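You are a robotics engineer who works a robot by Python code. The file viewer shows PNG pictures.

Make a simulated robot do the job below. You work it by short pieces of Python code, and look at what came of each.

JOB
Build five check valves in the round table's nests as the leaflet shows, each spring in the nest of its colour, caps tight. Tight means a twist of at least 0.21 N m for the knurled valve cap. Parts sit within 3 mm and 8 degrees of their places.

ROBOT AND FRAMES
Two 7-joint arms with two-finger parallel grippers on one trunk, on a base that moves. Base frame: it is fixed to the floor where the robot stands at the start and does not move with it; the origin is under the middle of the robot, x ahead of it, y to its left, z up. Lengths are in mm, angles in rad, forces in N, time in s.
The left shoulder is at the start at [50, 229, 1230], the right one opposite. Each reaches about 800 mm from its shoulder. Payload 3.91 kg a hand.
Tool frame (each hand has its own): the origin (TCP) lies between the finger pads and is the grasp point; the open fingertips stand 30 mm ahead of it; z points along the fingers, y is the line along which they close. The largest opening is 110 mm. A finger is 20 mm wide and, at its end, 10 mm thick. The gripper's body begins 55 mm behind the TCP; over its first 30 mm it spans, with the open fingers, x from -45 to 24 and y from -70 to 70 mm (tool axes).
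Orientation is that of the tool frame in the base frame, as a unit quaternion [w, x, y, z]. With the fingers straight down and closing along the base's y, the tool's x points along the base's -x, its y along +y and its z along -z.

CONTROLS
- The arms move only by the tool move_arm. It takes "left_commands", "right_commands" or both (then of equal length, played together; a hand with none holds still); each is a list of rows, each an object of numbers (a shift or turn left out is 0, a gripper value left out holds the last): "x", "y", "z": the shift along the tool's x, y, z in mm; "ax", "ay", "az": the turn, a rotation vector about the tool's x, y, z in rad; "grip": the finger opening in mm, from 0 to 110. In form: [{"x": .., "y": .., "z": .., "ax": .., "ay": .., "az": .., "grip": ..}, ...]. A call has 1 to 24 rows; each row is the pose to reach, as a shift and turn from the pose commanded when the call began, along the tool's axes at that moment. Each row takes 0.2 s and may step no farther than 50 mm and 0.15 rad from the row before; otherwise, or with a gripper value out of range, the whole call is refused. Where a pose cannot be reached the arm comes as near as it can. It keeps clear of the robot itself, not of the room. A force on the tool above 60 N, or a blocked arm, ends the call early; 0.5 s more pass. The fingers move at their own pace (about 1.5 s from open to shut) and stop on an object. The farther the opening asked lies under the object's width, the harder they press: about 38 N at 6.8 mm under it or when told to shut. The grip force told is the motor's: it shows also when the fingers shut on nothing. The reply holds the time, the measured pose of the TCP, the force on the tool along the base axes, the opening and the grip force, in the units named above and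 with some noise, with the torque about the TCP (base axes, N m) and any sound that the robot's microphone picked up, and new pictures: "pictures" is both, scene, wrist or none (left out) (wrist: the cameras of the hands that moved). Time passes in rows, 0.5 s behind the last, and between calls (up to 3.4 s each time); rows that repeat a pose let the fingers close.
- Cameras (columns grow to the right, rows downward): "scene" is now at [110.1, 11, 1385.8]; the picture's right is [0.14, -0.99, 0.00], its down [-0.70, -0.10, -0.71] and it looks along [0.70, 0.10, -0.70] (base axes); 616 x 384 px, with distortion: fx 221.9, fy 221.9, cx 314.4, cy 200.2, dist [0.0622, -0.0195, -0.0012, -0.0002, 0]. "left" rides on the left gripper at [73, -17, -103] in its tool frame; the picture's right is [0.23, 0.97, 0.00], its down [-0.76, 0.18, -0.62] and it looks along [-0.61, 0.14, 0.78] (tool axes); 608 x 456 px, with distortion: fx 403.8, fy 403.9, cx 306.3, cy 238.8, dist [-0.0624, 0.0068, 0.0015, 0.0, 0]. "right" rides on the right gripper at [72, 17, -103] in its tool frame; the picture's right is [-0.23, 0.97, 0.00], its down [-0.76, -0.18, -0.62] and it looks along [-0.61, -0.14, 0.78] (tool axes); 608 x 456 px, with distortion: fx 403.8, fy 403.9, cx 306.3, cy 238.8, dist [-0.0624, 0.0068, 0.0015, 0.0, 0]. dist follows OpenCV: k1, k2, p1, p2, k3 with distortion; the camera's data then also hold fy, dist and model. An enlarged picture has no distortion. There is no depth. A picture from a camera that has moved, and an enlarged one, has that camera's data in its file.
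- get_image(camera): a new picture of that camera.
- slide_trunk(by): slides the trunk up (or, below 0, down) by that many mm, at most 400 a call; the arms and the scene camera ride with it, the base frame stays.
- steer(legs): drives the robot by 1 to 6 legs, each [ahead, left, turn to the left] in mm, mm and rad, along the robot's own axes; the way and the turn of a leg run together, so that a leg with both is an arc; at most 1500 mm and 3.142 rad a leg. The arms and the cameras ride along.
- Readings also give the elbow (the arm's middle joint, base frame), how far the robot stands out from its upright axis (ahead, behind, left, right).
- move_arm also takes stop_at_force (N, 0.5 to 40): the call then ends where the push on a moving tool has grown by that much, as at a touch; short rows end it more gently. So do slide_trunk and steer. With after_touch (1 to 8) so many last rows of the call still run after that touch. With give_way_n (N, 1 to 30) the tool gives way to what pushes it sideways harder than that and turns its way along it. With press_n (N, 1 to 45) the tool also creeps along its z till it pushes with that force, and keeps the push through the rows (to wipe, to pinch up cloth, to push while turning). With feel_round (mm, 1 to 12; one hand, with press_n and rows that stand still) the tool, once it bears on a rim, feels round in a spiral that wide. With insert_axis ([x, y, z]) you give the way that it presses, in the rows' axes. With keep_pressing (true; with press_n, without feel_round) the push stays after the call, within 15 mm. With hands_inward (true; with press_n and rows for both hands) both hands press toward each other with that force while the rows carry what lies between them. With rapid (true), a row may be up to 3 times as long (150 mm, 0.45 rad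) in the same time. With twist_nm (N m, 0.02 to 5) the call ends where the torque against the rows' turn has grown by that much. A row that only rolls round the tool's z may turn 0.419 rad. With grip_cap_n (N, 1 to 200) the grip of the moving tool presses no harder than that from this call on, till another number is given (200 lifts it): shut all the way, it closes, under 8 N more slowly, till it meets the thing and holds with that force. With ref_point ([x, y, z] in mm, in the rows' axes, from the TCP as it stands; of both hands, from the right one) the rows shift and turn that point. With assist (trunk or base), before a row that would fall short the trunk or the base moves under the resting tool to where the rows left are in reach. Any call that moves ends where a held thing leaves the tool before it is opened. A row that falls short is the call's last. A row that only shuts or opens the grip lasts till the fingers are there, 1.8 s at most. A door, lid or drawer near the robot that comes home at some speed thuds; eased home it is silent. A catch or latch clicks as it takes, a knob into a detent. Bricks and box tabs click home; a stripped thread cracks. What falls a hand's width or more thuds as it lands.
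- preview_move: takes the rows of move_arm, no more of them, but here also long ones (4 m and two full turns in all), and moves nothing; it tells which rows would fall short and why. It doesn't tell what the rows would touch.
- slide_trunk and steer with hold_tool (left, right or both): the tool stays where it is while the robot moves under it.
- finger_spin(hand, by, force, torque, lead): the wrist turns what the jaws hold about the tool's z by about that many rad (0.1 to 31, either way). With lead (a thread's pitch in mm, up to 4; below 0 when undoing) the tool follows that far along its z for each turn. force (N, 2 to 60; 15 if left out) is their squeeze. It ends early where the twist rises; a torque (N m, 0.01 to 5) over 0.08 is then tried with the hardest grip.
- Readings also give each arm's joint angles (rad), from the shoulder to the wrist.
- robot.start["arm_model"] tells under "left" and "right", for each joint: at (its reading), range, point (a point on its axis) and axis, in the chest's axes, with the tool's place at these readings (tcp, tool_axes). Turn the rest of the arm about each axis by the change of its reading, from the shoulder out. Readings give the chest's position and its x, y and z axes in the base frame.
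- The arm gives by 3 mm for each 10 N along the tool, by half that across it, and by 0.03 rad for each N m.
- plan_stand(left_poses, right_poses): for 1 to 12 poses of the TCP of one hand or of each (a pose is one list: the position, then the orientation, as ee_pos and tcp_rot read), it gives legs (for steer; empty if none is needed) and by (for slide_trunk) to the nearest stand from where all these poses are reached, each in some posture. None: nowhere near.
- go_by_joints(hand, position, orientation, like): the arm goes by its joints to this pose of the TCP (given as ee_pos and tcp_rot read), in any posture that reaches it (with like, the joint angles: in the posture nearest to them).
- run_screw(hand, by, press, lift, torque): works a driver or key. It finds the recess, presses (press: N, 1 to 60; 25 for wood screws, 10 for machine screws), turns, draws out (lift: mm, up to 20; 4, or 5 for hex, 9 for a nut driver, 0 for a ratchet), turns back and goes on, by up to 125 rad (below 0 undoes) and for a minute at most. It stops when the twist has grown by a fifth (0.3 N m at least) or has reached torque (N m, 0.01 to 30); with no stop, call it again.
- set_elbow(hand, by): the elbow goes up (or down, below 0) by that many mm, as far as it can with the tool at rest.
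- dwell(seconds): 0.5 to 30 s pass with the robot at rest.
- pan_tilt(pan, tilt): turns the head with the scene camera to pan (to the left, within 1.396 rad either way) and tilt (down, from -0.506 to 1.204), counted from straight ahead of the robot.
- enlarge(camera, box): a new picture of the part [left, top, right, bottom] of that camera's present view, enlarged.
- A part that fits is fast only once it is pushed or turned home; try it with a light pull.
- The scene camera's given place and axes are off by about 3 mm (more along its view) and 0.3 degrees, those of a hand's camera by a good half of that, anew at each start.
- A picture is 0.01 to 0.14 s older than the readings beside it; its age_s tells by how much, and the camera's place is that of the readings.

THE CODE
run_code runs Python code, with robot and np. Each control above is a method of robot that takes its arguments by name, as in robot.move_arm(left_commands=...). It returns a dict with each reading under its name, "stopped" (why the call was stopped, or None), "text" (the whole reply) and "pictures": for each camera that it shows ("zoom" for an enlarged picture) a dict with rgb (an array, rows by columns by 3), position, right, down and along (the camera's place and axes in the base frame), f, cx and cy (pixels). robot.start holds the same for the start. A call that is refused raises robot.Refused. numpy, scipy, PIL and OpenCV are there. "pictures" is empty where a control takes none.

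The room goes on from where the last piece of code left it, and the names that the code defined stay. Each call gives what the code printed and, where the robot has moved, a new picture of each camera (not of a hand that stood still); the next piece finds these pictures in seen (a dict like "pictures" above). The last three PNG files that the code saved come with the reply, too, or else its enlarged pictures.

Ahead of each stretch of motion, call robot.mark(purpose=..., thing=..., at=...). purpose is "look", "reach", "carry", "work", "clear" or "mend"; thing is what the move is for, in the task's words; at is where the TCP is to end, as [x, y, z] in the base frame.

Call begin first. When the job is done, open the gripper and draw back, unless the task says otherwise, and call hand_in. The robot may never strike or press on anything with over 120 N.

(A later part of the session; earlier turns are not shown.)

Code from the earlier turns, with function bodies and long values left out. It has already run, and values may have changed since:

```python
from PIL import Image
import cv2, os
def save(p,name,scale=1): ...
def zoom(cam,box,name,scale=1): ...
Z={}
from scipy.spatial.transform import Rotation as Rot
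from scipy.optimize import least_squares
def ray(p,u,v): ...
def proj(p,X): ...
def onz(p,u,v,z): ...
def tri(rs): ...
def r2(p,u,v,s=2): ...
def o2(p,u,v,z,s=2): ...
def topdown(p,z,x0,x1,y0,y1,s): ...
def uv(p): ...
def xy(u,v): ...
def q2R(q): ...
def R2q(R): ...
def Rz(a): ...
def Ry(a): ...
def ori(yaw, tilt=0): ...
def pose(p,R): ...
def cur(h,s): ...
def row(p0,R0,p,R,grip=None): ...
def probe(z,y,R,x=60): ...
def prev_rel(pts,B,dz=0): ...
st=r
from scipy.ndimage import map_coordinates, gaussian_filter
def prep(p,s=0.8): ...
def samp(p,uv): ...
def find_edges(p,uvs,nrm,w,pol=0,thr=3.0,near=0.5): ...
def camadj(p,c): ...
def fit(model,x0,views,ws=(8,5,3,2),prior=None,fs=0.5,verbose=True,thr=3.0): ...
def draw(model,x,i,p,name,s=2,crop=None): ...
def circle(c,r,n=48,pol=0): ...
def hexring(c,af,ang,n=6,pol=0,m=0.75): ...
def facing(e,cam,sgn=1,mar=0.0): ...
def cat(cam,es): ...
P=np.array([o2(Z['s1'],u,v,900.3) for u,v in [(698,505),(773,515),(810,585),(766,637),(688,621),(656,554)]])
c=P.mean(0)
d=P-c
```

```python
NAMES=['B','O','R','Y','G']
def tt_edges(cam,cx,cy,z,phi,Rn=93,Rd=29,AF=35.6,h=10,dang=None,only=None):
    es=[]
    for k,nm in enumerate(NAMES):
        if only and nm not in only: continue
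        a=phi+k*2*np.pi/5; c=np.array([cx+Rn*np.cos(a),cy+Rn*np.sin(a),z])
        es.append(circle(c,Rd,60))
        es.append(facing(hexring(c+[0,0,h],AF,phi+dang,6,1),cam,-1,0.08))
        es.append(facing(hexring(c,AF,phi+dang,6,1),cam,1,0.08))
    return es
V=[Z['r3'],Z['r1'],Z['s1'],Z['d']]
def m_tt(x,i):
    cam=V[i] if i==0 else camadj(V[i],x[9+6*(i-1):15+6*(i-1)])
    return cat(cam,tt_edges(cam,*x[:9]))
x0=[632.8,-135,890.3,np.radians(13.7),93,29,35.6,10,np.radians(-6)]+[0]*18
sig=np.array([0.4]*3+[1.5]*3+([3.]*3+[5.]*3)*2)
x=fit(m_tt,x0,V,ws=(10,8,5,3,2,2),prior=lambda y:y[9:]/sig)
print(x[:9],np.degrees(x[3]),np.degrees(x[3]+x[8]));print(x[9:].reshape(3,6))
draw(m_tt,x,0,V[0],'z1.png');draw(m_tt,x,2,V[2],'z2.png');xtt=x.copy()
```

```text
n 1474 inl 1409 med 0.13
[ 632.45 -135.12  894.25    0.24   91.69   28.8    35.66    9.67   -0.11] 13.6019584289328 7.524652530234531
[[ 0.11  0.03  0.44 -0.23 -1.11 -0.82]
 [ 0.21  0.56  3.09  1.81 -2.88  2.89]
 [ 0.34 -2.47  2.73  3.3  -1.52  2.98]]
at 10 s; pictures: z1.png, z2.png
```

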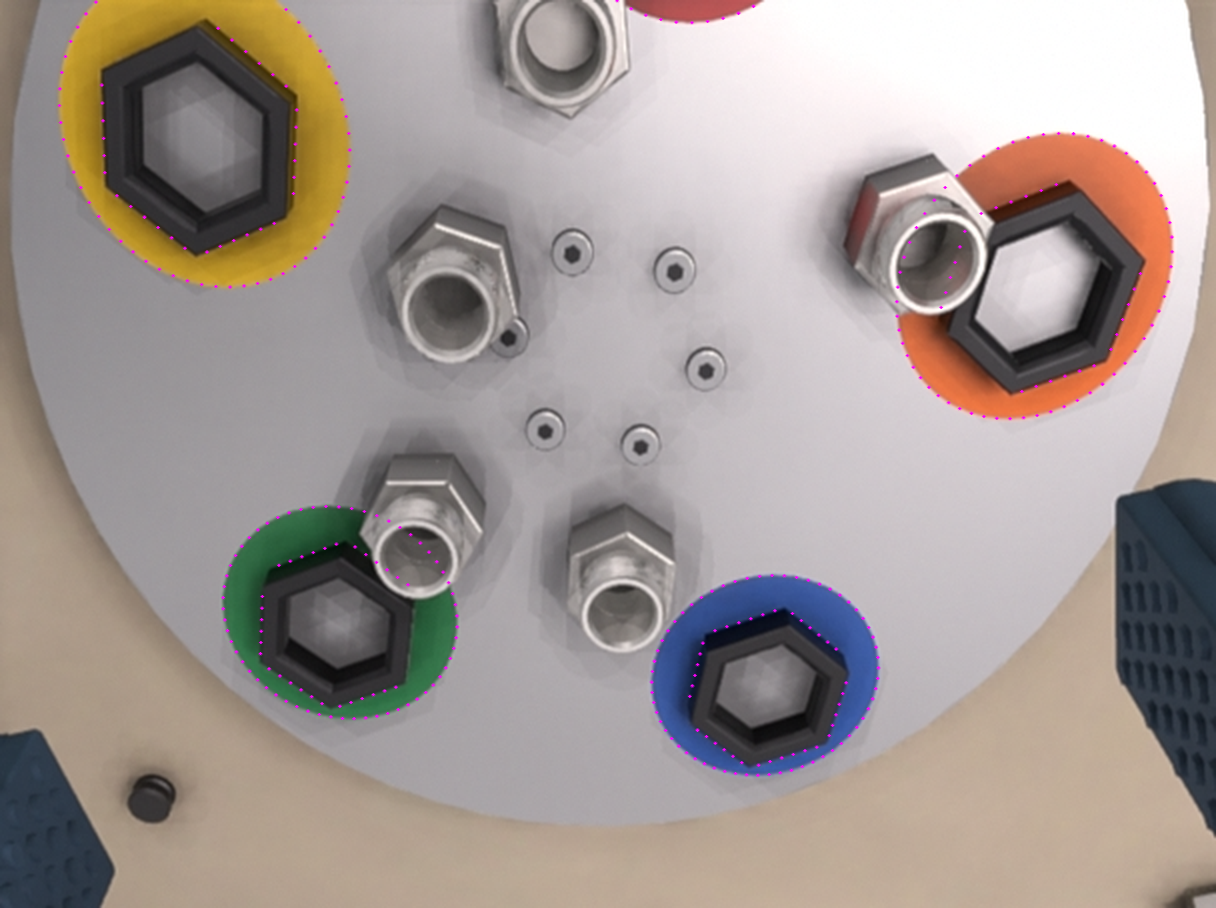

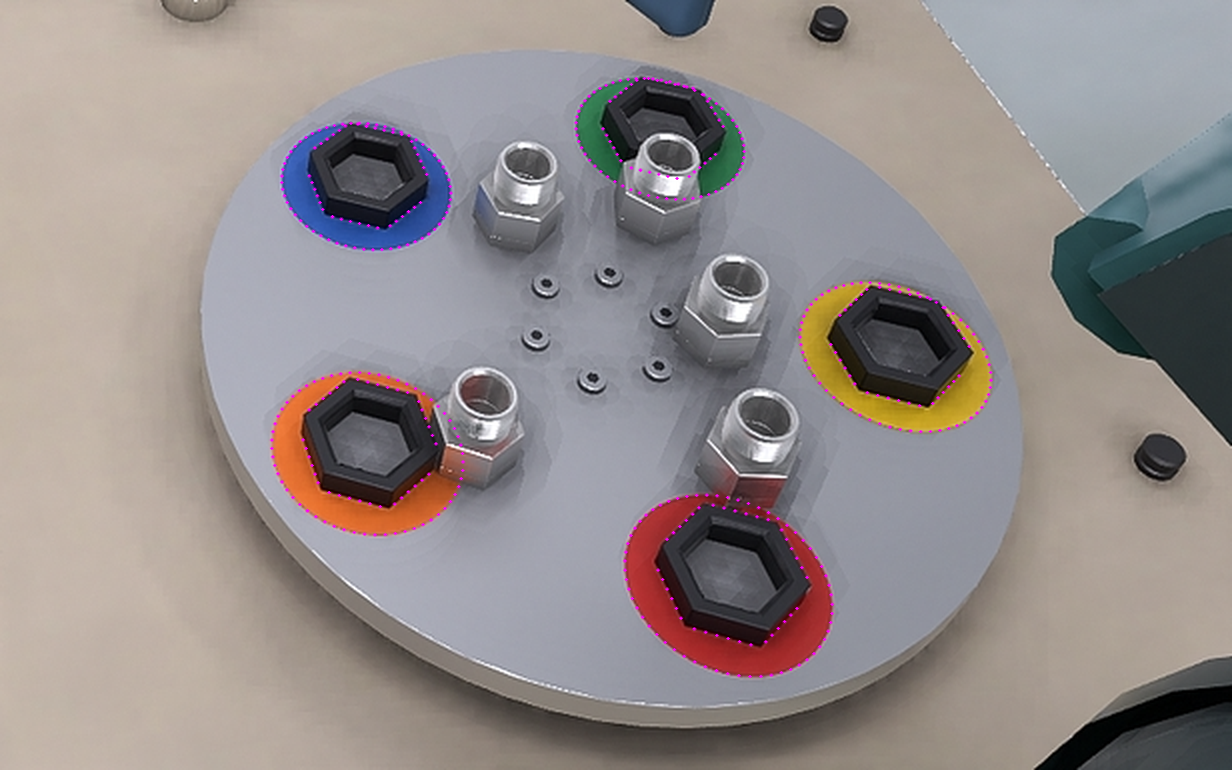

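```python
VA=[V[0]]+[camadj(V[i],xtt[9+6*(i-1):15+6*(i-1)]) for i in (1,2,3)]
zt=xtt[2]
rim={'O':[(937,262),None,(485,393),(393,283)],'Y':[(450,315),(468,559),(736,279),(736,342)],'G':[(416,560),(415,726),(668,154),(791,236)],'B':[(622,617),(577,764),(528,162),(640,172)],'R':[(562,42),(585,382),(764,414),(630,433)]}
bc={}
for k,l in rim.items():
    X,e=tri([r2(VA[i],*a) for i,a in enumerate(l) if a]); bc[k]=X; print(k,X,X[2]-zt,np.round(e,2))
cor={'O':[(0,933,155),(0,866,177),(0,845,247),(2,478,490),(2,440,473),(2,517,465)],'Y':[(0,442,205),(0,505,226),(2,729,367),(2,683,358),(2,761,339)],'G':[(0,393,455),(0,454,455),(2,656,243),(2,618,222),(2,695,226)],'B':[(0,626,504),(0,571,532),(0,673,536),(2,530,252),(2,487,243),(2,556,227)],'R':[(1,566,280),(1,515,314),(2,725,503),(2,773,507),(2,697,471)]}
bang={}
for k,l in cor.items():
    d=np.array([o2(VA[i],u,v,zt)-bc[k] for i,u,v in l])[:,:2]; a=(np.degrees(np.arctan2(d[:,1],d[:,0]))+30)%60
    bang[k]=np.angle(np.exp(6j*np.radians(a)).mean())/6
    print(k,np.linalg.norm(d,axis=1)*1.732,a,np.degrees(bang[k]))
Z['r4']=zoom('right',[235,40,345,170],'z1.png',2)
```

```text
O [621.12 -68.8  925.38] 31.125598773425054 [0.2  0.14 0.24]
Y [ 609.44 -162.42  924.88] 30.6283257385237 [0.26 0.28 0.36 0.64]
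G [ 657.35 -183.81  924.6 ] 30.350183175859797 [0.02 0.25 0.19 0.36]
B [ 680.07 -142.7   925.41] 31.154853068655143 [0.38 0.52 0.05 0.28]
R [ 569.97 -130.34  925.46] 31.20736339286259 [0.5  0.26 0.66 0.33]
O [22.64 22.18 22.86 22.12 20.89 24.7 ] [ 1.24  5.14  8.46 58.45  0.57  9.18] 3.824563897891808
Y [23.14 23.53 19.72 23.72 26.29] [28.91 28.68  7.56 59.94 24.67] 21.204256578491258
G [23.88 23.73 21.71 20.1  26.48] [47.89 46.56 54.35 42.89  6.02] -9.48981780358568
B [22.51 22.3  23.94 21.88 22.12 25.09] [10.2  19.34  7.94 13.52  5.6  20.81] 12.819922460795556
R [21.44 22.13 20.04 22.55 21.5 ] [20.85 27.62 20.85 29.47 18.71] 23.447349632267812
at 10 s; pictures: z1.png
```

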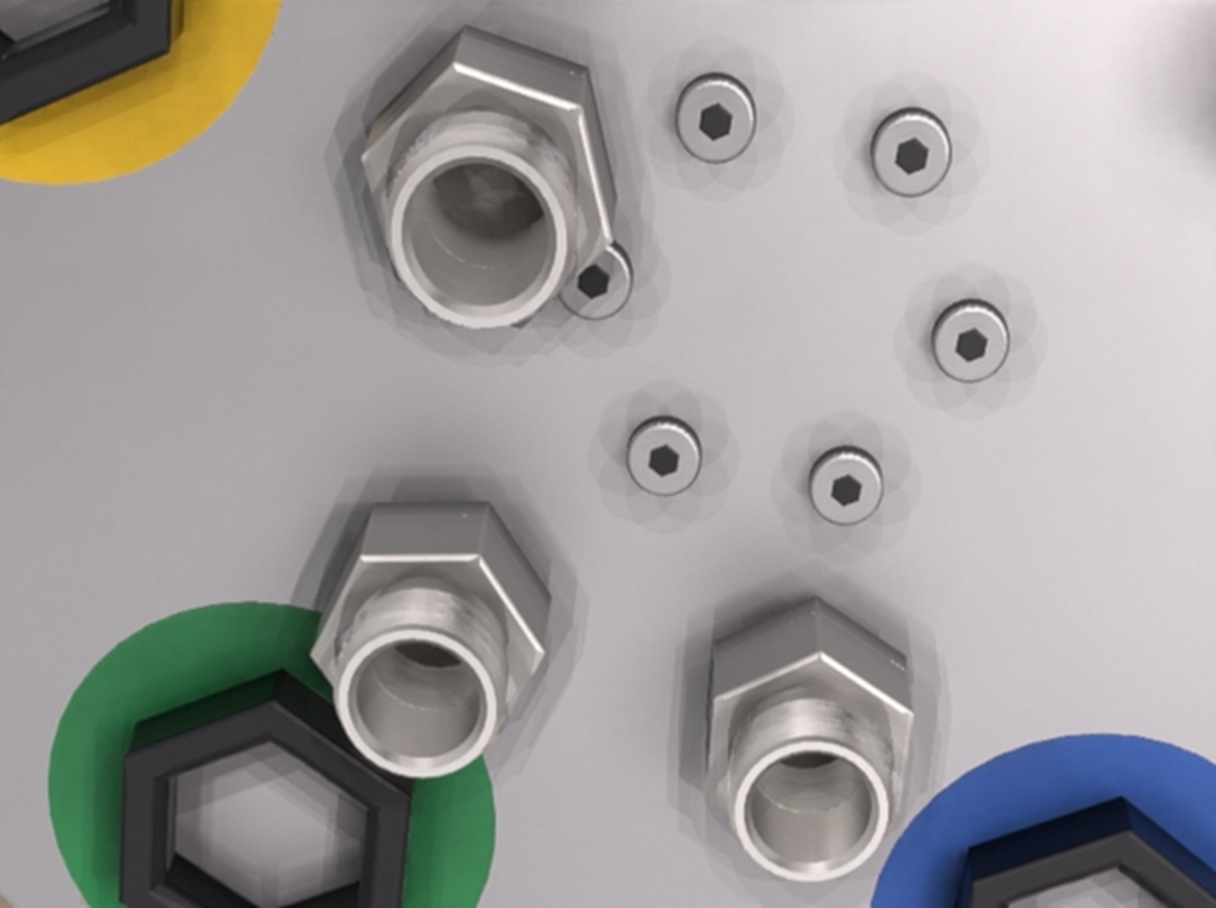

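```python
top={'Y':[(Z['r4'],456,65),(Z['r4'],578,108),(Z['r4'],611,243),(Z['r4'],365,155),(VA[2],677,319),(VA[2],722,340),(VA[2],768,322)],
'G':[(Z['r4'],362,557),(Z['r4'],481,557),(Z['r4'],543,652),(Z['r4'],314,655),(VA[2],618,193),(VA[2],664,212),(VA[2],703,196)],
'B':[(Z['r4'],821,654),(Z['r4'],911,713),(Z['r4'],714,699),(VA[2],490,213),(VA[2],540,219),(VA[2],564,198)],
'O':[(VA[0],948,171),(VA[0],878,192),(VA[0],993,226),(VA[0],856,264),(VA[2],442,445),(VA[2],492,459),(VA[2],524,433)],
'R':[(VA[0],570,116),(VA[0],629,68),(VA[0],501,80),(VA[2],708,439),(VA[2],735,473),(VA[2],787,476)]}
for h in (16,18,20):
  print(h)
  for k,l in top.items():
    d=np.array([o2(p,u,v,zt+h)-bc[k] for p,u,v in l])[:,:2]; a=(np.degrees(np.arctan2(d[:,1],d[:,0]))+30)%60
    print(k,np.linalg.norm(d,axis=1)*1.732,a,np.degrees(np.angle(np.exp(6j*np.radians(a)).mean())/6).round(1))
```

```text
16
Y [22.86 22.76 23.92 23.42 28.94 22.91 22.83] [28.82 28.63 26.32 29.29 41.55 37.89  0.17] -27.8
G [23.38 23.56 23.73 23.33 26.29 21.98 24.95] [47.13 45.99 47.11 48.34 42.7  50.48  2.32] -11.4
B [22.   23.31 22.86 24.8  21.04 24.6 ] [10.35  9.3  15.29  3.23 17.66 16.67] 12.2
O [22.95 23.17 24.47 22.79 24.05 21.91 23.63] [ 2.53  4.01 58.98  5.26 59.1   6.38 11.12] 3.9
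R [23.7  23.78 23.79 22.19 21.01 22.05] [23.15 22.57 20.62 16.1  17.13 30.39] 21.5
18
Y [23.58 23.46 23.72 23.31 31.05 25.81 22.75] [27.68 29.9  28.69 26.87 45.54 36.56 52.47] -26.2
G [24.37 24.92 24.03 22.79 28.54 25.07 24.98] [44.53 47.02 50.75 44.53 47.72 47.89 54.6 ] -11.9
B [23.51 23.74 23.72 27.44 23.44 24.11] [11.09 13.14 12.01  6.84 12.45  9.18] 10.8
O [23.43 24.16 23.75 23.14 26.02 24.   23.41] [4.88 3.82 1.34 2.69 2.37 3.27 4.98] 3.3
R [23.12 23.48 23.38 23.28 23.63 23.16] [23.34 23.55 19.78 22.29 17.86 24.18] 21.8
20
Y [24.32 24.16 23.55 23.24 33.3  28.73 23.08] [26.61 31.1  31.11 24.43 49.01 35.5  44.85] -26.2
G [25.41 26.29 24.41 22.37 30.97 28.21 25.45] [42.14 47.94 54.28 40.56 51.97 45.87 47.03] -12.9
B [25.02 24.28 24.66 30.18 25.99 24.04] [11.75 16.82  8.96  9.81  8.24  1.52] 9.6
O [23.96 25.15 23.07 23.54 28.07 26.16 23.46] [ 7.12  3.64  3.85  0.21  5.18  0.68 58.8 ] 2.8
R [22.54 23.18 22.97 24.62 26.26 24.52] [23.54 24.57 18.91 27.87 18.44 18.59] 22.0
at 10 s; pictures: none, as the robot has not moved
```

```python
from scipy.spatial.transform import Slerp
CMD={h:cur(h,st) for h in ('left','right')}; GR={'left':110,'right':110}
LOG=[]
def plan(h,wps,v=160,w=0.6,blend=15,acc=2):
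    p0,R0=CMD[h]; P=[p0]; Rs=[R0]; G=[GR[h]]; sp=[]
    for wp in wps:
        P.append(np.array(wp[0],float)); Rs.append(wp[1] if len(wp)>1 and wp[1] is not None else Rs[-1]); G.append(wp[2] if len(wp)>2 and wp[2] is not None else G[-1]); sp.append(wp[3] if len(wp)>3 else v)
    P=np.array(P); L=np.linalg.norm(np.diff(P,axis=0),axis=1)
    A=np.array([Rot.from_matrix(Rs[i].T@Rs[i+1]).magnitude() for i in range(len(L))])
    D=np.maximum(np.maximum(L/np.array(sp),A/w),1e-3); T=np.r_[0,np.cumsum(D)]
    sl=Slerp(T,Rot.from_matrix(np.array(Rs)))
    lin=lambda t:np.array([np.interp(t,T,P[:,k]) for k in range(3)])
    def pos(t):
        for i in range(1,len(L)):
            b=min(blend,L[i-1]/2,L[i]/2)
            if b<=0: continue
            ta=T[i]-D[i-1]*b/L[i-1]; tb=T[i]+D[i]*b/L[i]
            if ta<t<tb:
                s=(t-ta)/(tb-ta); return (1-s)**2*lin(ta)+2*s*(1-s)*P[i]+s*s*lin(tb)
        return lin(t)
    n=max(1,int(np.ceil(T[-1]/0.2-1e-6)))
    if n>=3 and acc: wt=np.ones(n+1); wt[0]=wt[-1]=0.5
    else: wt=np.ones(n)
    ts=np.cumsum(wt)/wt.sum()*T[-1]; ts[-1]=T[-1]
    out=[]
    for t in ts:
        i=min(np.searchsorted(T,t-1e-9),len(G)-1)
        out.append((pos(t),sl(min(t,T[-1])).as_matrix(),G[max(i,1)]))
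    return out
def torows(h,poses,base=None):
    p0,R0=base or CMD[h]; return [row(p0,R0,p,R,g) for p,R,g in poses]
def upd(h,r,poses=None):
    global st
    st=r; LOG.append((h,r))
    if poses is not None and not r['stopped']: CMD[h]=(poses[-1][0].copy(),poses[-1][1].copy())
    else: CMD[h]=cur(h,r)
def rep(h,r):
    p,R=cur(h,r)
    print(f"t={r['t']} stop={r['stopped']} pos={p} d={p-CMD[h][0]} dR={Rot.from_matrix(R@CMD[h][1].T).as_rotvec()*1000} F={r[h+'_ft_force']} M={r[h+'_wrist_torque']} w={r[h+'_grip_width']} gf={r[h+'_gripper_force']} q={r[h+'_joint angles']}", *[(k,r[k]) for k in r if 'sound' in k or 'heard' in k])
def go(h,wps,v=160,w=0.6,blend=15,check=True,hold=0,**kw):
    poses=plan(h,wps,v,w,blend); poses+= [poses[-1]]*hold
    if check:
        sub=poses if len(poses)<=24 else [poses[int(round(i))] for i in np.linspace(0,len(poses)-1,24)]
        t=robot.preview_move(**{h+'_commands':torows(h,sub)})['text']
        if 'every row is in reach' not in t: raise RuntimeError(t)
    k=int(np.ceil(len(poses)/24)); n=int(np.ceil(len(poses)/k))
    for i in range(0,len(poses),n):
        ch=poses[i:i+n]; r=robot.move_arm(**{h+'_commands':torows(h,ch)},**kw); GR[h]=ch[-1][2]; upd(h,r,ch)
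        if r['stopped']: break
    rep(h,r); return r
def grip(h,g,**kw):
    r=robot.move_arm(**{h+'_commands':[{'grip':float(g)}]},**kw); GR[h]=g; upd(h,r,[(*CMD[h],g)]); rep(h,r); return r
rad=np.radians
bang={'Y':28.3,'G':46.8,'B':12,'O':3.3,'R':22}
ZT=891.5
tgt=np.array([bc['R'][0],bc['R'][1],ZT+31+12+30])
robot.mark(purpose='reach',thing='valve body for the red nest',at=[tgt[0],tgt[1],ZT+42])
r=go('right',[(tgt,ori(rad(-8)),34)],v=110)
print(r['text'])
```

```text
t=12.0 stop=None pos=[ 571.6 -129.6  964.7] d=[1.63 0.74 0.2 ] dR=[4.13 1.72 3.56] F=[0.0, 0.0, -0.1] M=[0.03, 0.03, 0.02] w=34.2 gf=0.1 q=[0.979, 1.81, -1.372, 2.374, -1.751, 1.213, -2.396]
t: 12.0
left_ee_pos: [634.9, 425.2, 1134.0]
left_tcp_rot: [0.0, -0.001, 1.0, 0.0]
left_ft_force: [0.7, 0.4, 0.2]
left_wrist_torque: [-0.01, 0.03, 0.05]
left_grip_width: 110.3
left_gripper_force: 0.0
left_joint angles: [1.803, 0.887, -1.45, 2.3, -1.258, 1.693, -1.698]
left_elbow: [579.3, 717.6, 1279.6]
right_ee_pos: [571.6, -129.6, 964.7]
right_tcp_rot: [-0.001, 0.068, 0.998, 0.002]
right_ft_force: [0.0, 0.0, -0.1]
right_wrist_torque: [0.03, 0.03, 0.02]
right_grip_width: 34.2
right_gripper_force: 0.1
right_joint angles: [0.979, 1.81, -1.372, 2.374, -1.751, 1.213, -2.396]
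right_elbow: [329.6, -275.1, 1264.5]
right joints allow a turn about the tool's z of: [5.411, -0.524]
trunk travel left (down, up): [-450.0, 53.0]
robot x, y, heading: [326.2, 261.3, 0.002]
stands out: [357.0, 295.0, 518.0, 598.0]
chest position: [322.7, 261.0, 1228.9]
chest axes: [[1.0, 0.0008, -0.0001], [-0.0008, 1.0, 0.0], [0.0001, 0.0, 1.0]]
head pan, tilt: [-0.599, 0.78]
at 12 s; pictures: scene, right
```

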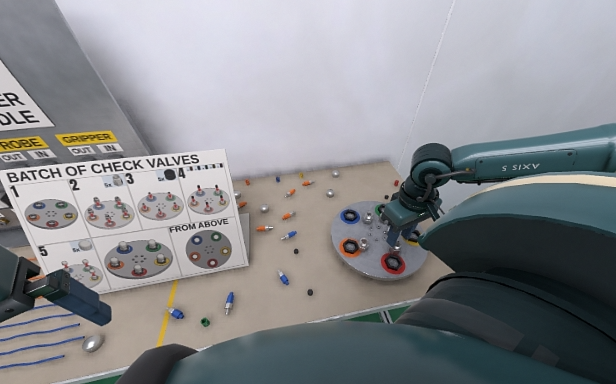

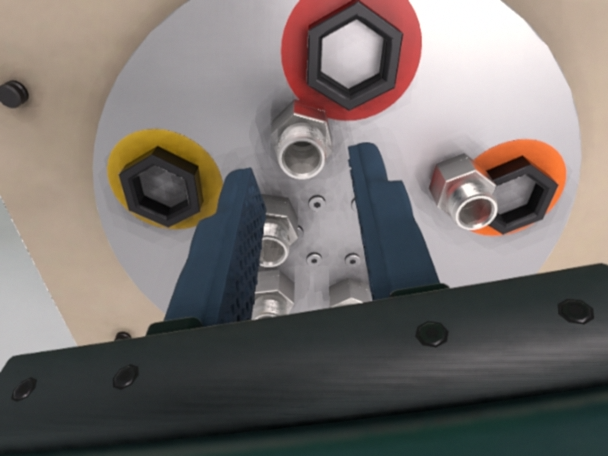

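```python
def snap(h,box,name=None,s=2):
    p=robot.enlarge(camera=h,box=list(box))['pictures']['zoom']
    if h!='scene': p['tp'],p['tR']=cur(h,st)
    if name: save(p,name,s)
    return p
Z['r5']=snap('right',[90,0,580,300],'z1.png')
Z['r6']=snap('right',[210,80,410,230],'z2.png')
Z['r1']['tp'],Z['r1']['tR']=cur('right',robot.start)
p=Z['r3']; 
for k in ('r1','r6'):
    p=Z[k]; print(p['tR'].T@(p['position']-p['tp']),p['tR'].T@p['right']*1000,p['tR'].T@p['along']*1000)
p=Z['r6']
tips=np.array([[sx*10,sy*17.1,30] for sy in (-1,1) for sx in (-1,1)])
print((proj(p,p['tp']+tips@p['tR'].T)+.5)*2-.5)
```

```text
[  72.5    16.7  -101.93] [-226.1   974.1    -3.05] [-607.7  -138.64  781.98]
[  72.97   17.09 -103.07] [-226.06  974.08   -0.76] [-606.26 -140.09  782.89]
[[364.53 757.89]
 [272.4  491.82]
 [876.4  657.14]
 [824.76 373.53]]
at 12 s; pictures: z1.png, z2.png
```

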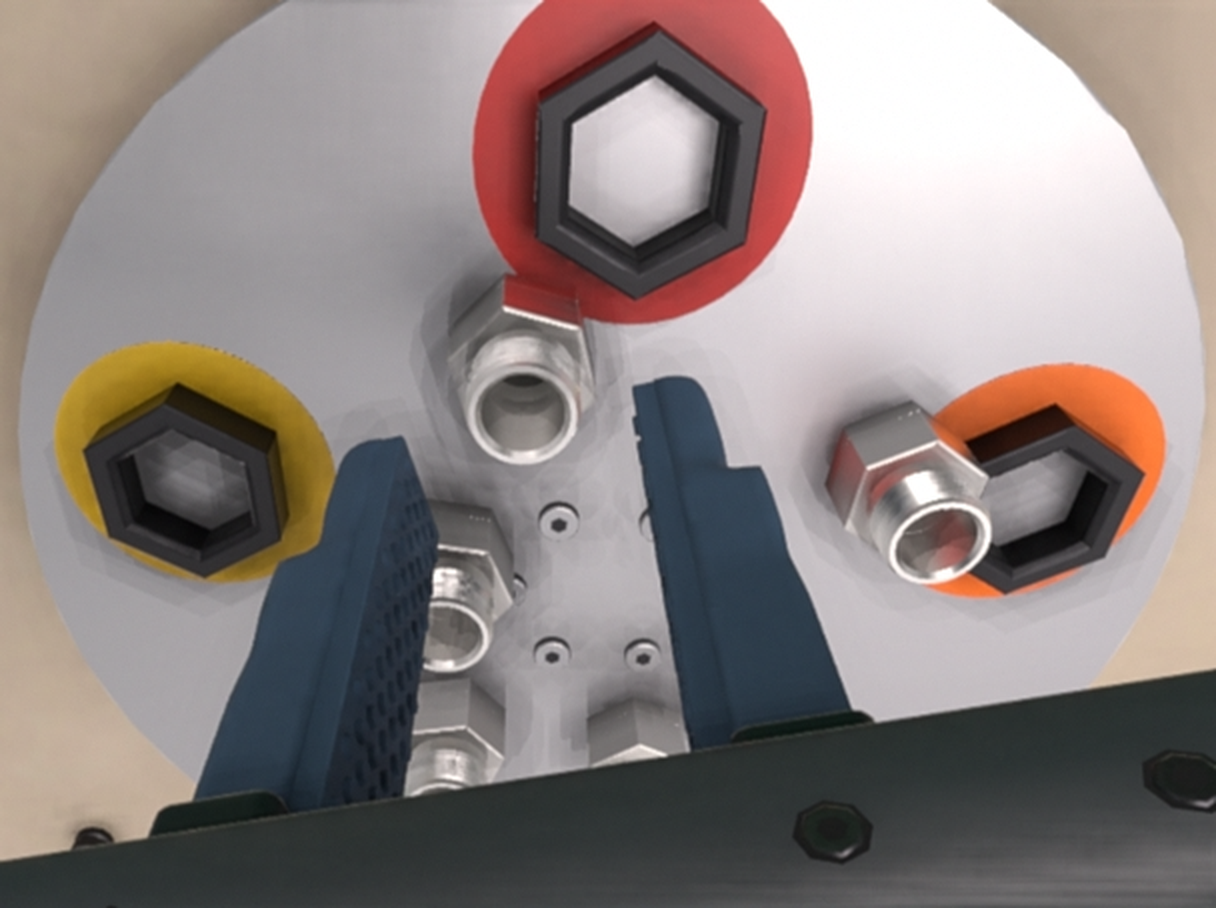

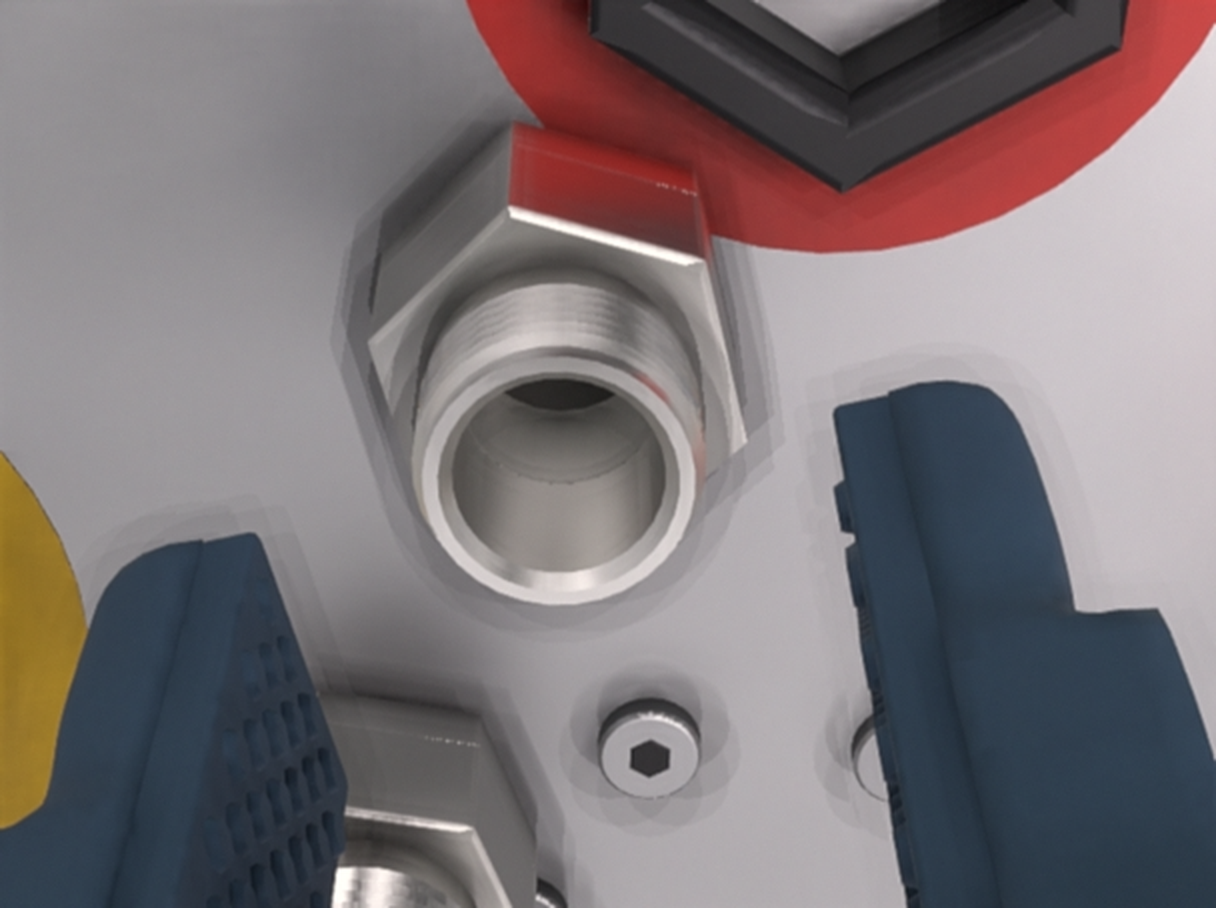

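```python
# nominal camera in tool frame
cR=np.array([[-226.08,974.08,-0.5],[0,0,0],[-606.5,-140.2,782.6]])/1000; cR[0]/=np.linalg.norm(cR[0]); cR[2]-=cR[0]*(cR[0]@cR[2]); cR[2]/=np.linalg.norm(cR[2]); cR[1]=np.cross(cR[2],cR[0])
CT={'right':dict(position=np.array([72.5,17,-103.]),right=cR[0],down=cR[1],along=cR[2])}
def intool(p,h='right'):
    q=dict(p); q.update(CT[h]); return q
def sh(r,dy): return (r[0]-np.array([0,dy,0]),r[1])
a,b=intool(Z['r3']),intool(Z['r6'])
print('L near',*tri([sh(r2(a,38,731),-54.95),sh(r2(b,254,533),-17.1)]))
print('L far',*tri([sh(r2(a,113,872),-54.95),sh(r2(b,348,795),-17.1)]))
print('R near',*tri([sh(r2(a,1117,497),54.95),sh(r2(b,836,408),17.1)]))
print('R far z30',onz(a,1117/2,672/2,30), 'R near z30',onz(a,1117/2,497/2,30))
print(Z['r3']['position'],seen['right']['position'],Z['r6']['position'])
V=[Z['r5'],Z['r3'],Z['r1']]
def m_tt(x,i):
    cam=V[i] if i==0 else camadj(V[i],x[9+6*(i-1):15+6*(i-1)])
    return cat(cam,tt_edges(cam,*x[:9]))
x0=[632.6,-135,891.5,xtt[3],92.5,29.05,36,9.8,xtt[8]]+[0]*12
sig=np.array(([0.4]*3+[1.5]*3)*2)
x=fit(m_tt,x0,V,ws=(10,8,5,3,2,2),prior=lambda y:y[9:]/sig)
print(x[:9],np.degrees(x[3]),np.degrees(x[3]+x[8]));print(x[9:].reshape(-1,6))
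draw(m_tt,x,0,V[0],'z1.png');xtt=x.copy()
```

```text
L near [ 7.62 -1.73 28.61] [0.12269366707854866, 0.12269366707854935]
L far [-11.27  -1.34  27.53] [0.19908337938114837, 0.1990833793811319]
R near [ 7.85  0.15 28.84] [0.09017515788258962, 0.09017515788260345]
R far z30 [-12.19  55.52  30.  ] R near z30 [ 7.32 55.47 30.  ]
[ 533.3 -119.2 1217.9] [ 501.8 -103.2 1068. ] [ 501.8 -103.2 1068. ]
n 888 inl 846 med 0.12
[ 632.6  -135.24  892.18    0.24   92.16   28.91   35.91    9.67   -0.11] 13.595782494423354 7.514444227212234
[[-0.18 -0.01 -0.43 -0.05  0.47 -0.14]
 [-0.36 -0.11  0.26 -0.64  0.1  -0.97]]
at 12 s; pictures: z1.png
```

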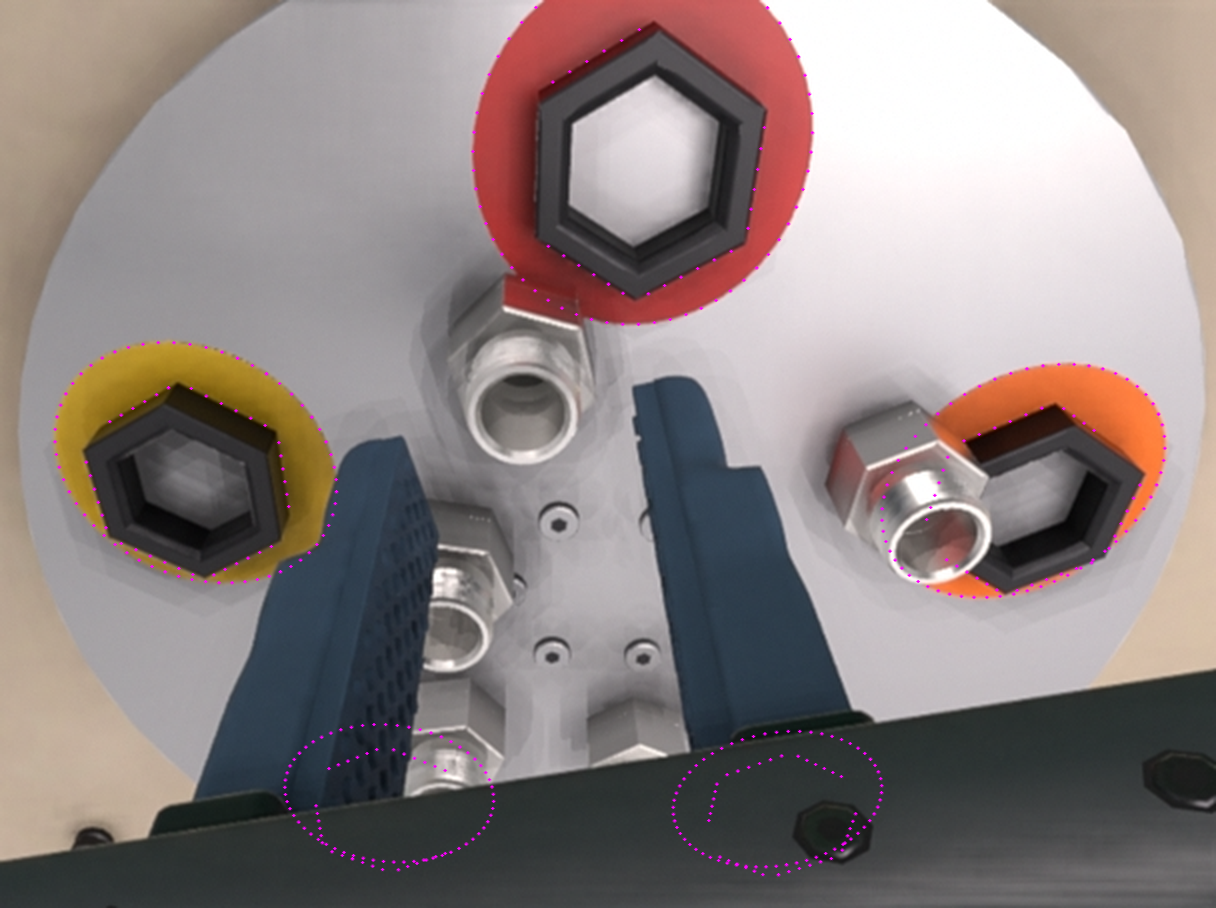

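```python
DC={'right':np.array([1.8,0.75,1.5])}
def fixcam(p,h='right'):
    q=dict(p); A=np.array([p['right'],p['down'],p['along']]); Bm=np.array([CT[h][k] for k in ('right','down','along')])
    U,_,Wt=np.linalg.svd(A.T@Bm); Rt=U@Wt
    q['tR']=Rt; q['tp']=np.array(p['position'])-Rt@CT[h]['position']; q['position']=np.array(p['position'])+Rt@DC[h]; q['raw']=p
    return q
def snap(h,box,name=None,s=2):
    p=robot.enlarge(camera=h,box=list(box))['pictures']['zoom']
    if name: save(p,name,s)
    prep(p)
    return fixcam(p,h) if h!='scene' else p
TTS=[92.16,28.91,35.91,9.67,xtt[8]]
def fit_tt(p,x0,only=None,ws=(10,6,3,2)):
    def m(x,i): 
        e=cat(p,tt_edges(p,*x[:4],*TTS,only=only)); 
        return e
    x=fit(m,x0,[p],ws=ws); return x,m
for k in ('r1','r3','r5'):
    q=fixcam(Z[k]); x,m=fit_tt(q,[631,-135,890.7,xtt[3]]); print(k,x[:3],np.degrees(x[3]),q['tp'])
TT=x.copy()
def nest(nm,T=None):
    T=TT if T is None else T
    a=T[3]+NAMES.index(nm)*2*np.pi/5; return np.array([T[0]+TTS[0]*np.cos(a),T[1]+TTS[0]*np.sin(a),T[2]])
q=fixcam(Z['r6'])
for nm,pts in dict(outer=[(421,478),(697,478),(560,604),(560,358)],inner=[(439,478),(679,478),(560,590),(560,371)],bore=[(452,480),(665,480),(560,572),(560,380)]).items():
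    P=np.array([o2(q,u,v,TT[2]+31.3) for u,v in pts]); print(nm,P.mean(0),np.linalg.norm(P[0]-P[1]),np.linalg.norm(P[2]-P[3]))
P=np.array([o2(q,u,v,TT[2]+18) for u,v in [(370,343),(508,207),(703,260),(747,441)]]); print(P,(P[0]+P[3])/2,np.linalg.norm(P[0]-P[3])*.866)
P=np.array([o2(q,u,v,TT[2]) for u,v in [(514,123),(695,170)]]); print(P)
```

```text
n 347 inl 331 med 0.12
r1 [ 631.21 -133.97  890.36] 13.65048481888073 [ 507.16 -187.08 1114.31]
n 311 inl 307 med 0.09
r3 [ 631.13 -134.44  891.2 ] 13.600687358303942 [ 605.91 -136.3  1114.99]
n 230 inl 206 med 0.19
r5 [ 630.9  -134.25  890.64] 13.57261030291229 [ 571.12 -129.41  964.74]
outer [ 568.6  -129.55  921.94] 18.239642499749323 17.9331055708451
inner [ 568.55 -129.53  921.94] 15.860558449131734 15.956274292497689
bore [ 568.44 -129.5   921.94] 14.08420092322729 13.950290280455405
[[ 560.3  -140.51  908.64]
 [ 554.78 -127.94  908.64]
 [ 562.93 -116.94  908.64]
 [ 576.72 -118.4   908.64]] [ 568.51 -129.45  908.64] 23.85255537573645
[[ 555.36 -128.12  890.64]
 [ 563.36 -116.91  890.64]]
at 12 s; pictures: none, as the robot has not moved
```

```python
def sync(h,q): CMD[h]=(q['tp'].copy(),q['tR'].copy())
ZT=890.65; HB=31.3
sync('right',q)
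b=np.array([568.5,-129.5,ZT+12.5+30])
robot.mark(purpose='reach',thing='valve body for the red nest',at=list(b))
r=go('right',[(b+[0,0,16],ori(rad(-6.4)),33),(b,)],v=25,blend=4,stop_at_force=6)
assert not r['stopped']
r=grip('right',19)
qg=snap('right',[210,80,410,230],'z1.png'); print(qg['tp'])
```

```text
t=13.9 stop=None pos=[ 566.9 -130.1  935.1] d=[-1.6  -0.6   1.95] dR=[-0.11 -2.   -0.41] F=[-0.2, -0.4, -0.1] M=[-0.02, 0.0, -0.01] w=33.1 gf=0.1 q=[0.92, 1.773, -1.436, 2.347, -1.854, 1.126, -2.381]
t=15.0 stop=None pos=[ 566.9 -130.2  935.1] d=[-1.6  -0.7   1.95] dR=[-0.11 -2.   -0.41] F=[-0.6, 0.3, 0.8] M=[-0.02, -0.02, -0.03] w=23.3 gf=22.3 q=[0.92, 1.773, -1.436, 2.347, -1.854, 1.126, -2.379]
[ 566.71 -128.97  934.37]
at 15 s; pictures: scene, right, z1.png
```

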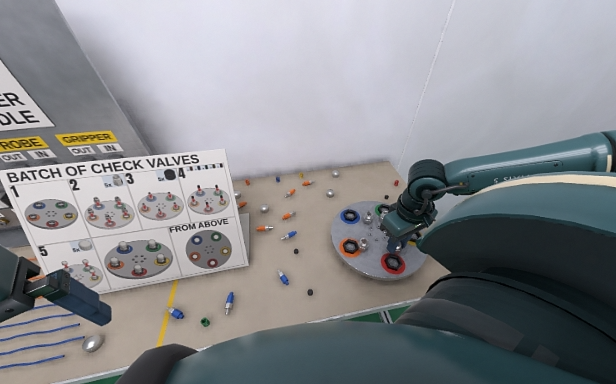

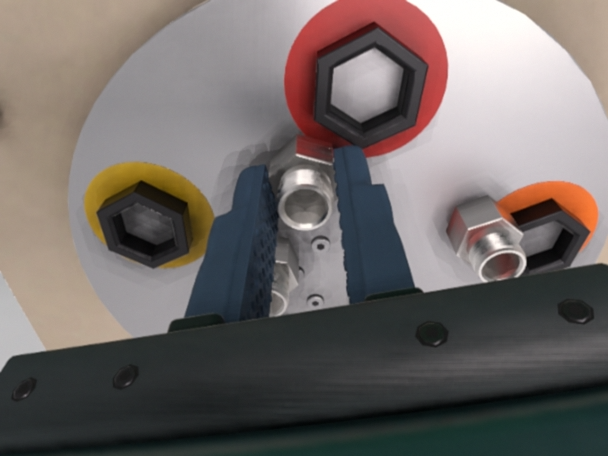

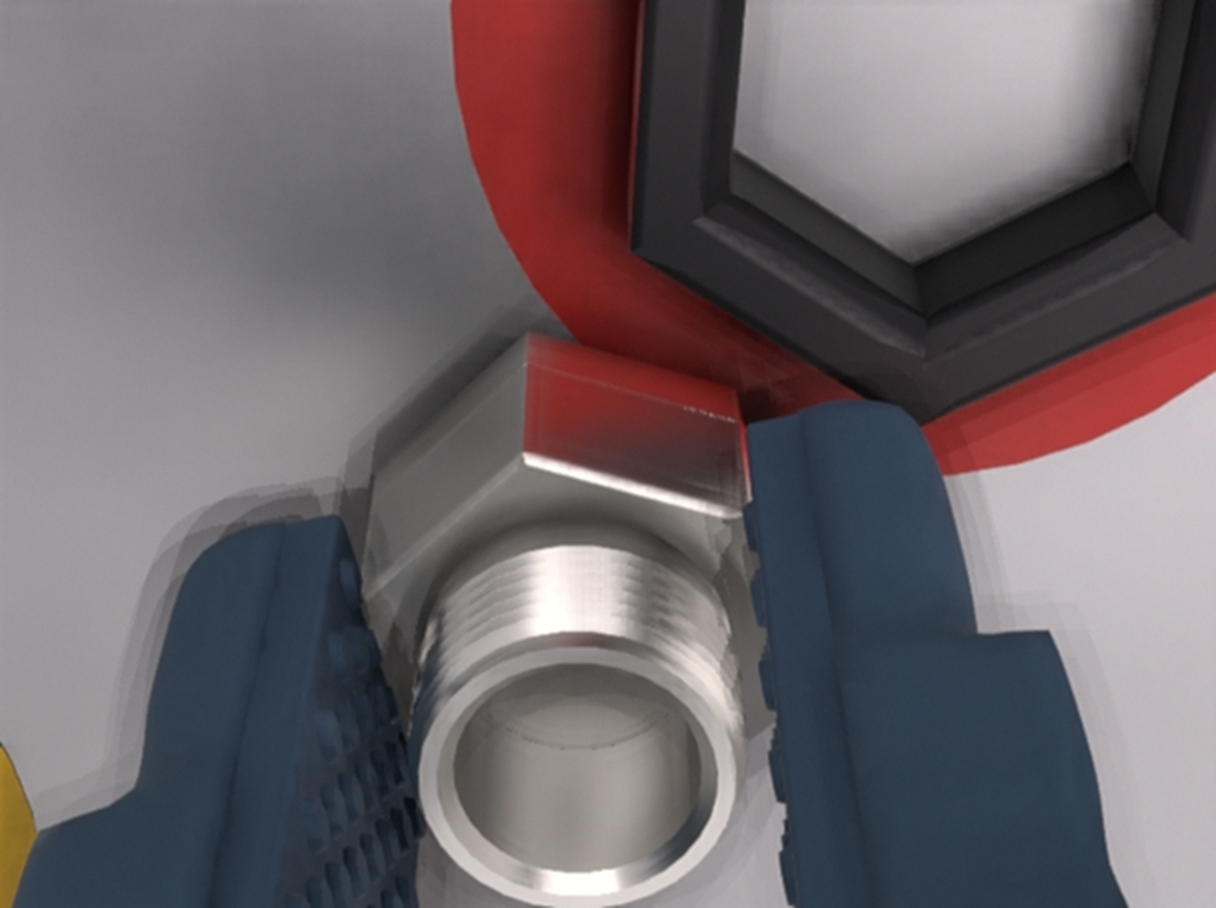

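```python
def wide(h='right',name=None,only=None):
    global TT
    q=snap(h,[40,0,580,330],name); x,m=fit_tt(q,TT,only=only,ws=(8,5,3,2)); print('TT',x[:3],np.degrees(x[3]).round(2),'tp',q['tp']); q['TT']=x; q['m']=m
    return q
def rim_edges(c,Rm=np.eye(3)):
    es=[circle([0,0,0],9.05,40),circle([0,0,0],7.95,40)]
    for e in es: e[0]=e[0]@Rm.T+c; e[1]=e[1]@Rm.T; e[2]=e[2]@Rm.T
    es[0][3][:]=-1; es[1][3][:]=1
    return es
def fit_rim(q,c0,fixz=True,ws=(12,6,3,2),name=None):
    m=lambda x,i:cat(q,rim_edges(np.array([x[0],x[1],c0[2] if fixz else x[2]])))
    x=fit(m,c0[:2] if fixz else c0,[q],ws=ws)
    if name: draw(m,x,0,q,name)
    return np.array([x[0],x[1],c0[2] if fixz else x[2]])
w=wide()
print(fit_rim(q,np.array([568.5,-129.5,ZT+HB]),name='z2.png'),fit_rim(q,np.array([568.5,-129.5,ZT+HB]),False))
qg=snap('right',[225,110,395,240])
c=fit_rim(qg,np.array([568.5,-129.5,w['TT'][2]+HB]),name='z1.png'); print(c,fit_rim(qg,c,False))
print('in tool',qg['tR'].T@(c-qg['tp']))
```

```text
n 187 inl 171 med 0.22
TT [ 629.87 -133.46  890.59] 13.54 tp [ 566.71 -128.97  934.37]
n 67 inl 67 med 0.25
n 70 inl 70 med 0.24
[ 568.78 -129.69  921.95] [ 568.62 -129.63  922.28]
n 63 inl 63 med 0.45
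n 63 inl 63 med 0.27
[ 567.96 -129.38  921.89] [ 567.51 -129.21  922.56]
in tool [-1.25 -0.25 12.48]
at 15 s; pictures: z2.png, z1.png
```

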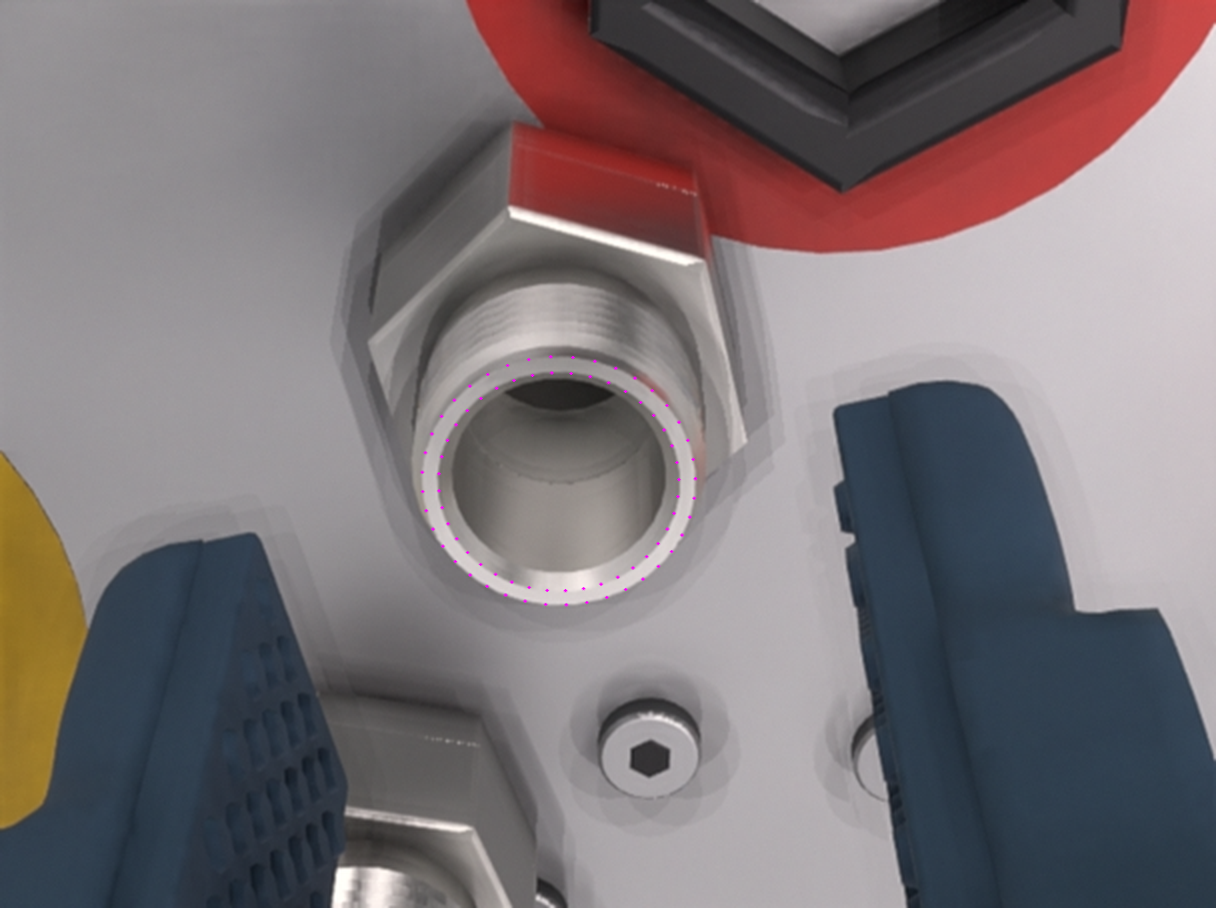

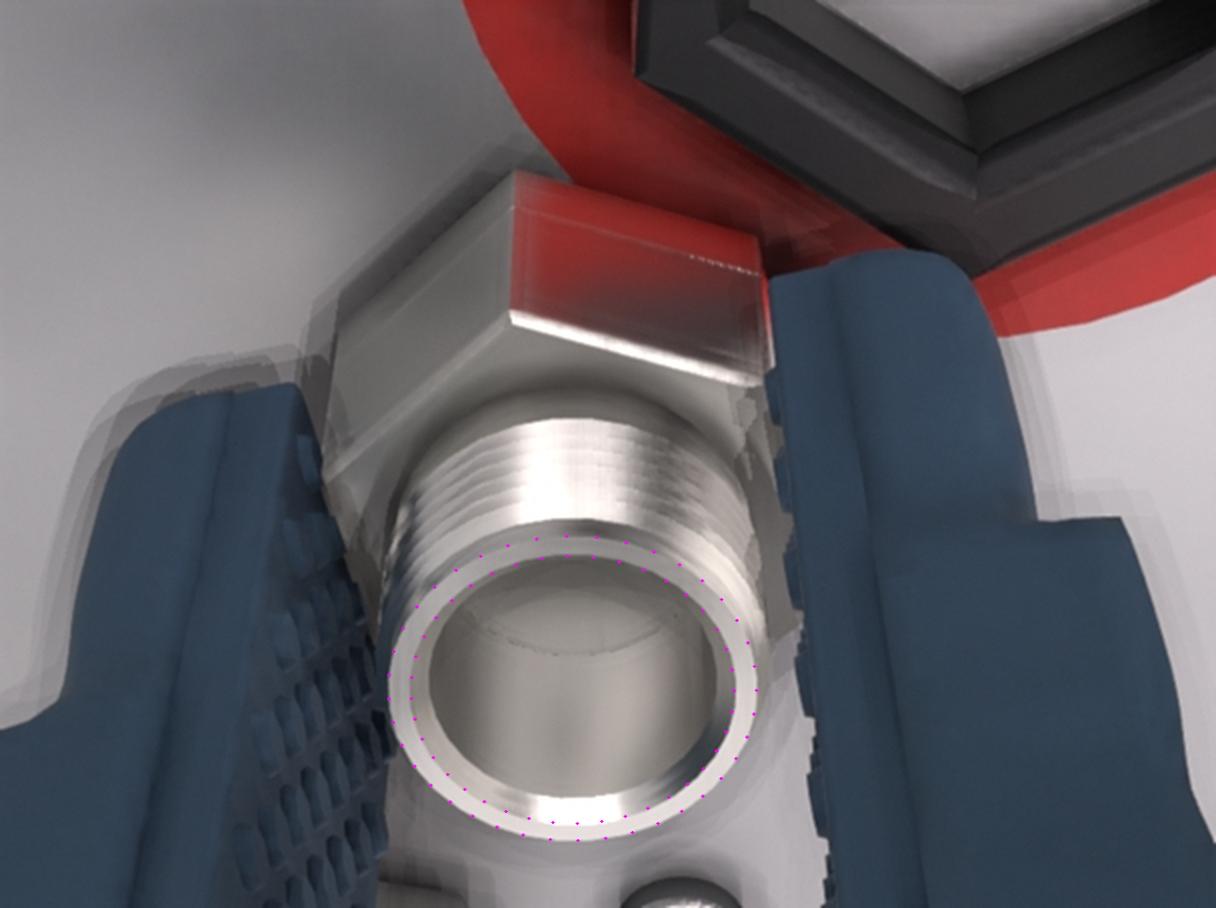

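```python
HB=32.0
def tcp_for(P,R,loc): return np.array(P)-R@np.array(loc)
sync('right',w)
inh=np.array([-0.8,-0.1,11.8+HB])
NY=lambda T:T[3]+TTS[4]-rad(30)
Rn=ori(NY(w['TT'])); n=nest('R',w['TT'])
hov=tcp_for(n+[0,0,14],Rn,inh)
robot.mark(purpose='carry',thing='valve body into the red nest',at=list(hov-[0,0,14]))
r=go('right',[(CMD['right'][0]+[0,0,22],),(hov+[0,0,8],Rn),(hov,)],v=70,blend=8)
def held_body(h='right',guess=None,name='z1.png'):
    q=snap(h,[225,110,395,240]); c=fit_rim(q,q['tp']+q['tR']@guess,False,name=name); return q,c
w=wide(name='z2.png'); qg,c=held_body(guess=inh-[0,0,HB])
print('in tool',qg['tR'].T@(c-qg['tp']),'err',nest('R',w['TT'])-(c+qg['tR'][:,2]*HB),'rot',np.degrees(Rot.from_matrix(ori(NY(w['TT']))@w['tR'].T).as_rotvec()))
```

```text
t=16.6 stop=None pos=[545.9 -97.7 948.4] d=[1.9  0.16 0.01] dR=[ 0.39  1.96 -1.04] F=[-0.3, -1.1, 0.1] M=[0.01, -0.01, -0.02] w=23.3 gf=22.6 q=[0.974, 1.792, -1.473, 2.485, -1.892, 1.18, -1.984]
n 180 inl 162 med 0.18
TT [ 631.12 -133.87  891.5 ] 13.6 tp [545.91 -98.49 948.71]
n 62 inl 62 med 0.29
in tool [-1.01 -0.17 12.15] err [ -0.71   0.3  -13.05] rot [ 0.01 -0.19  0.04]
at 17 s; pictures: scene, right, z2.png, z1.png
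```

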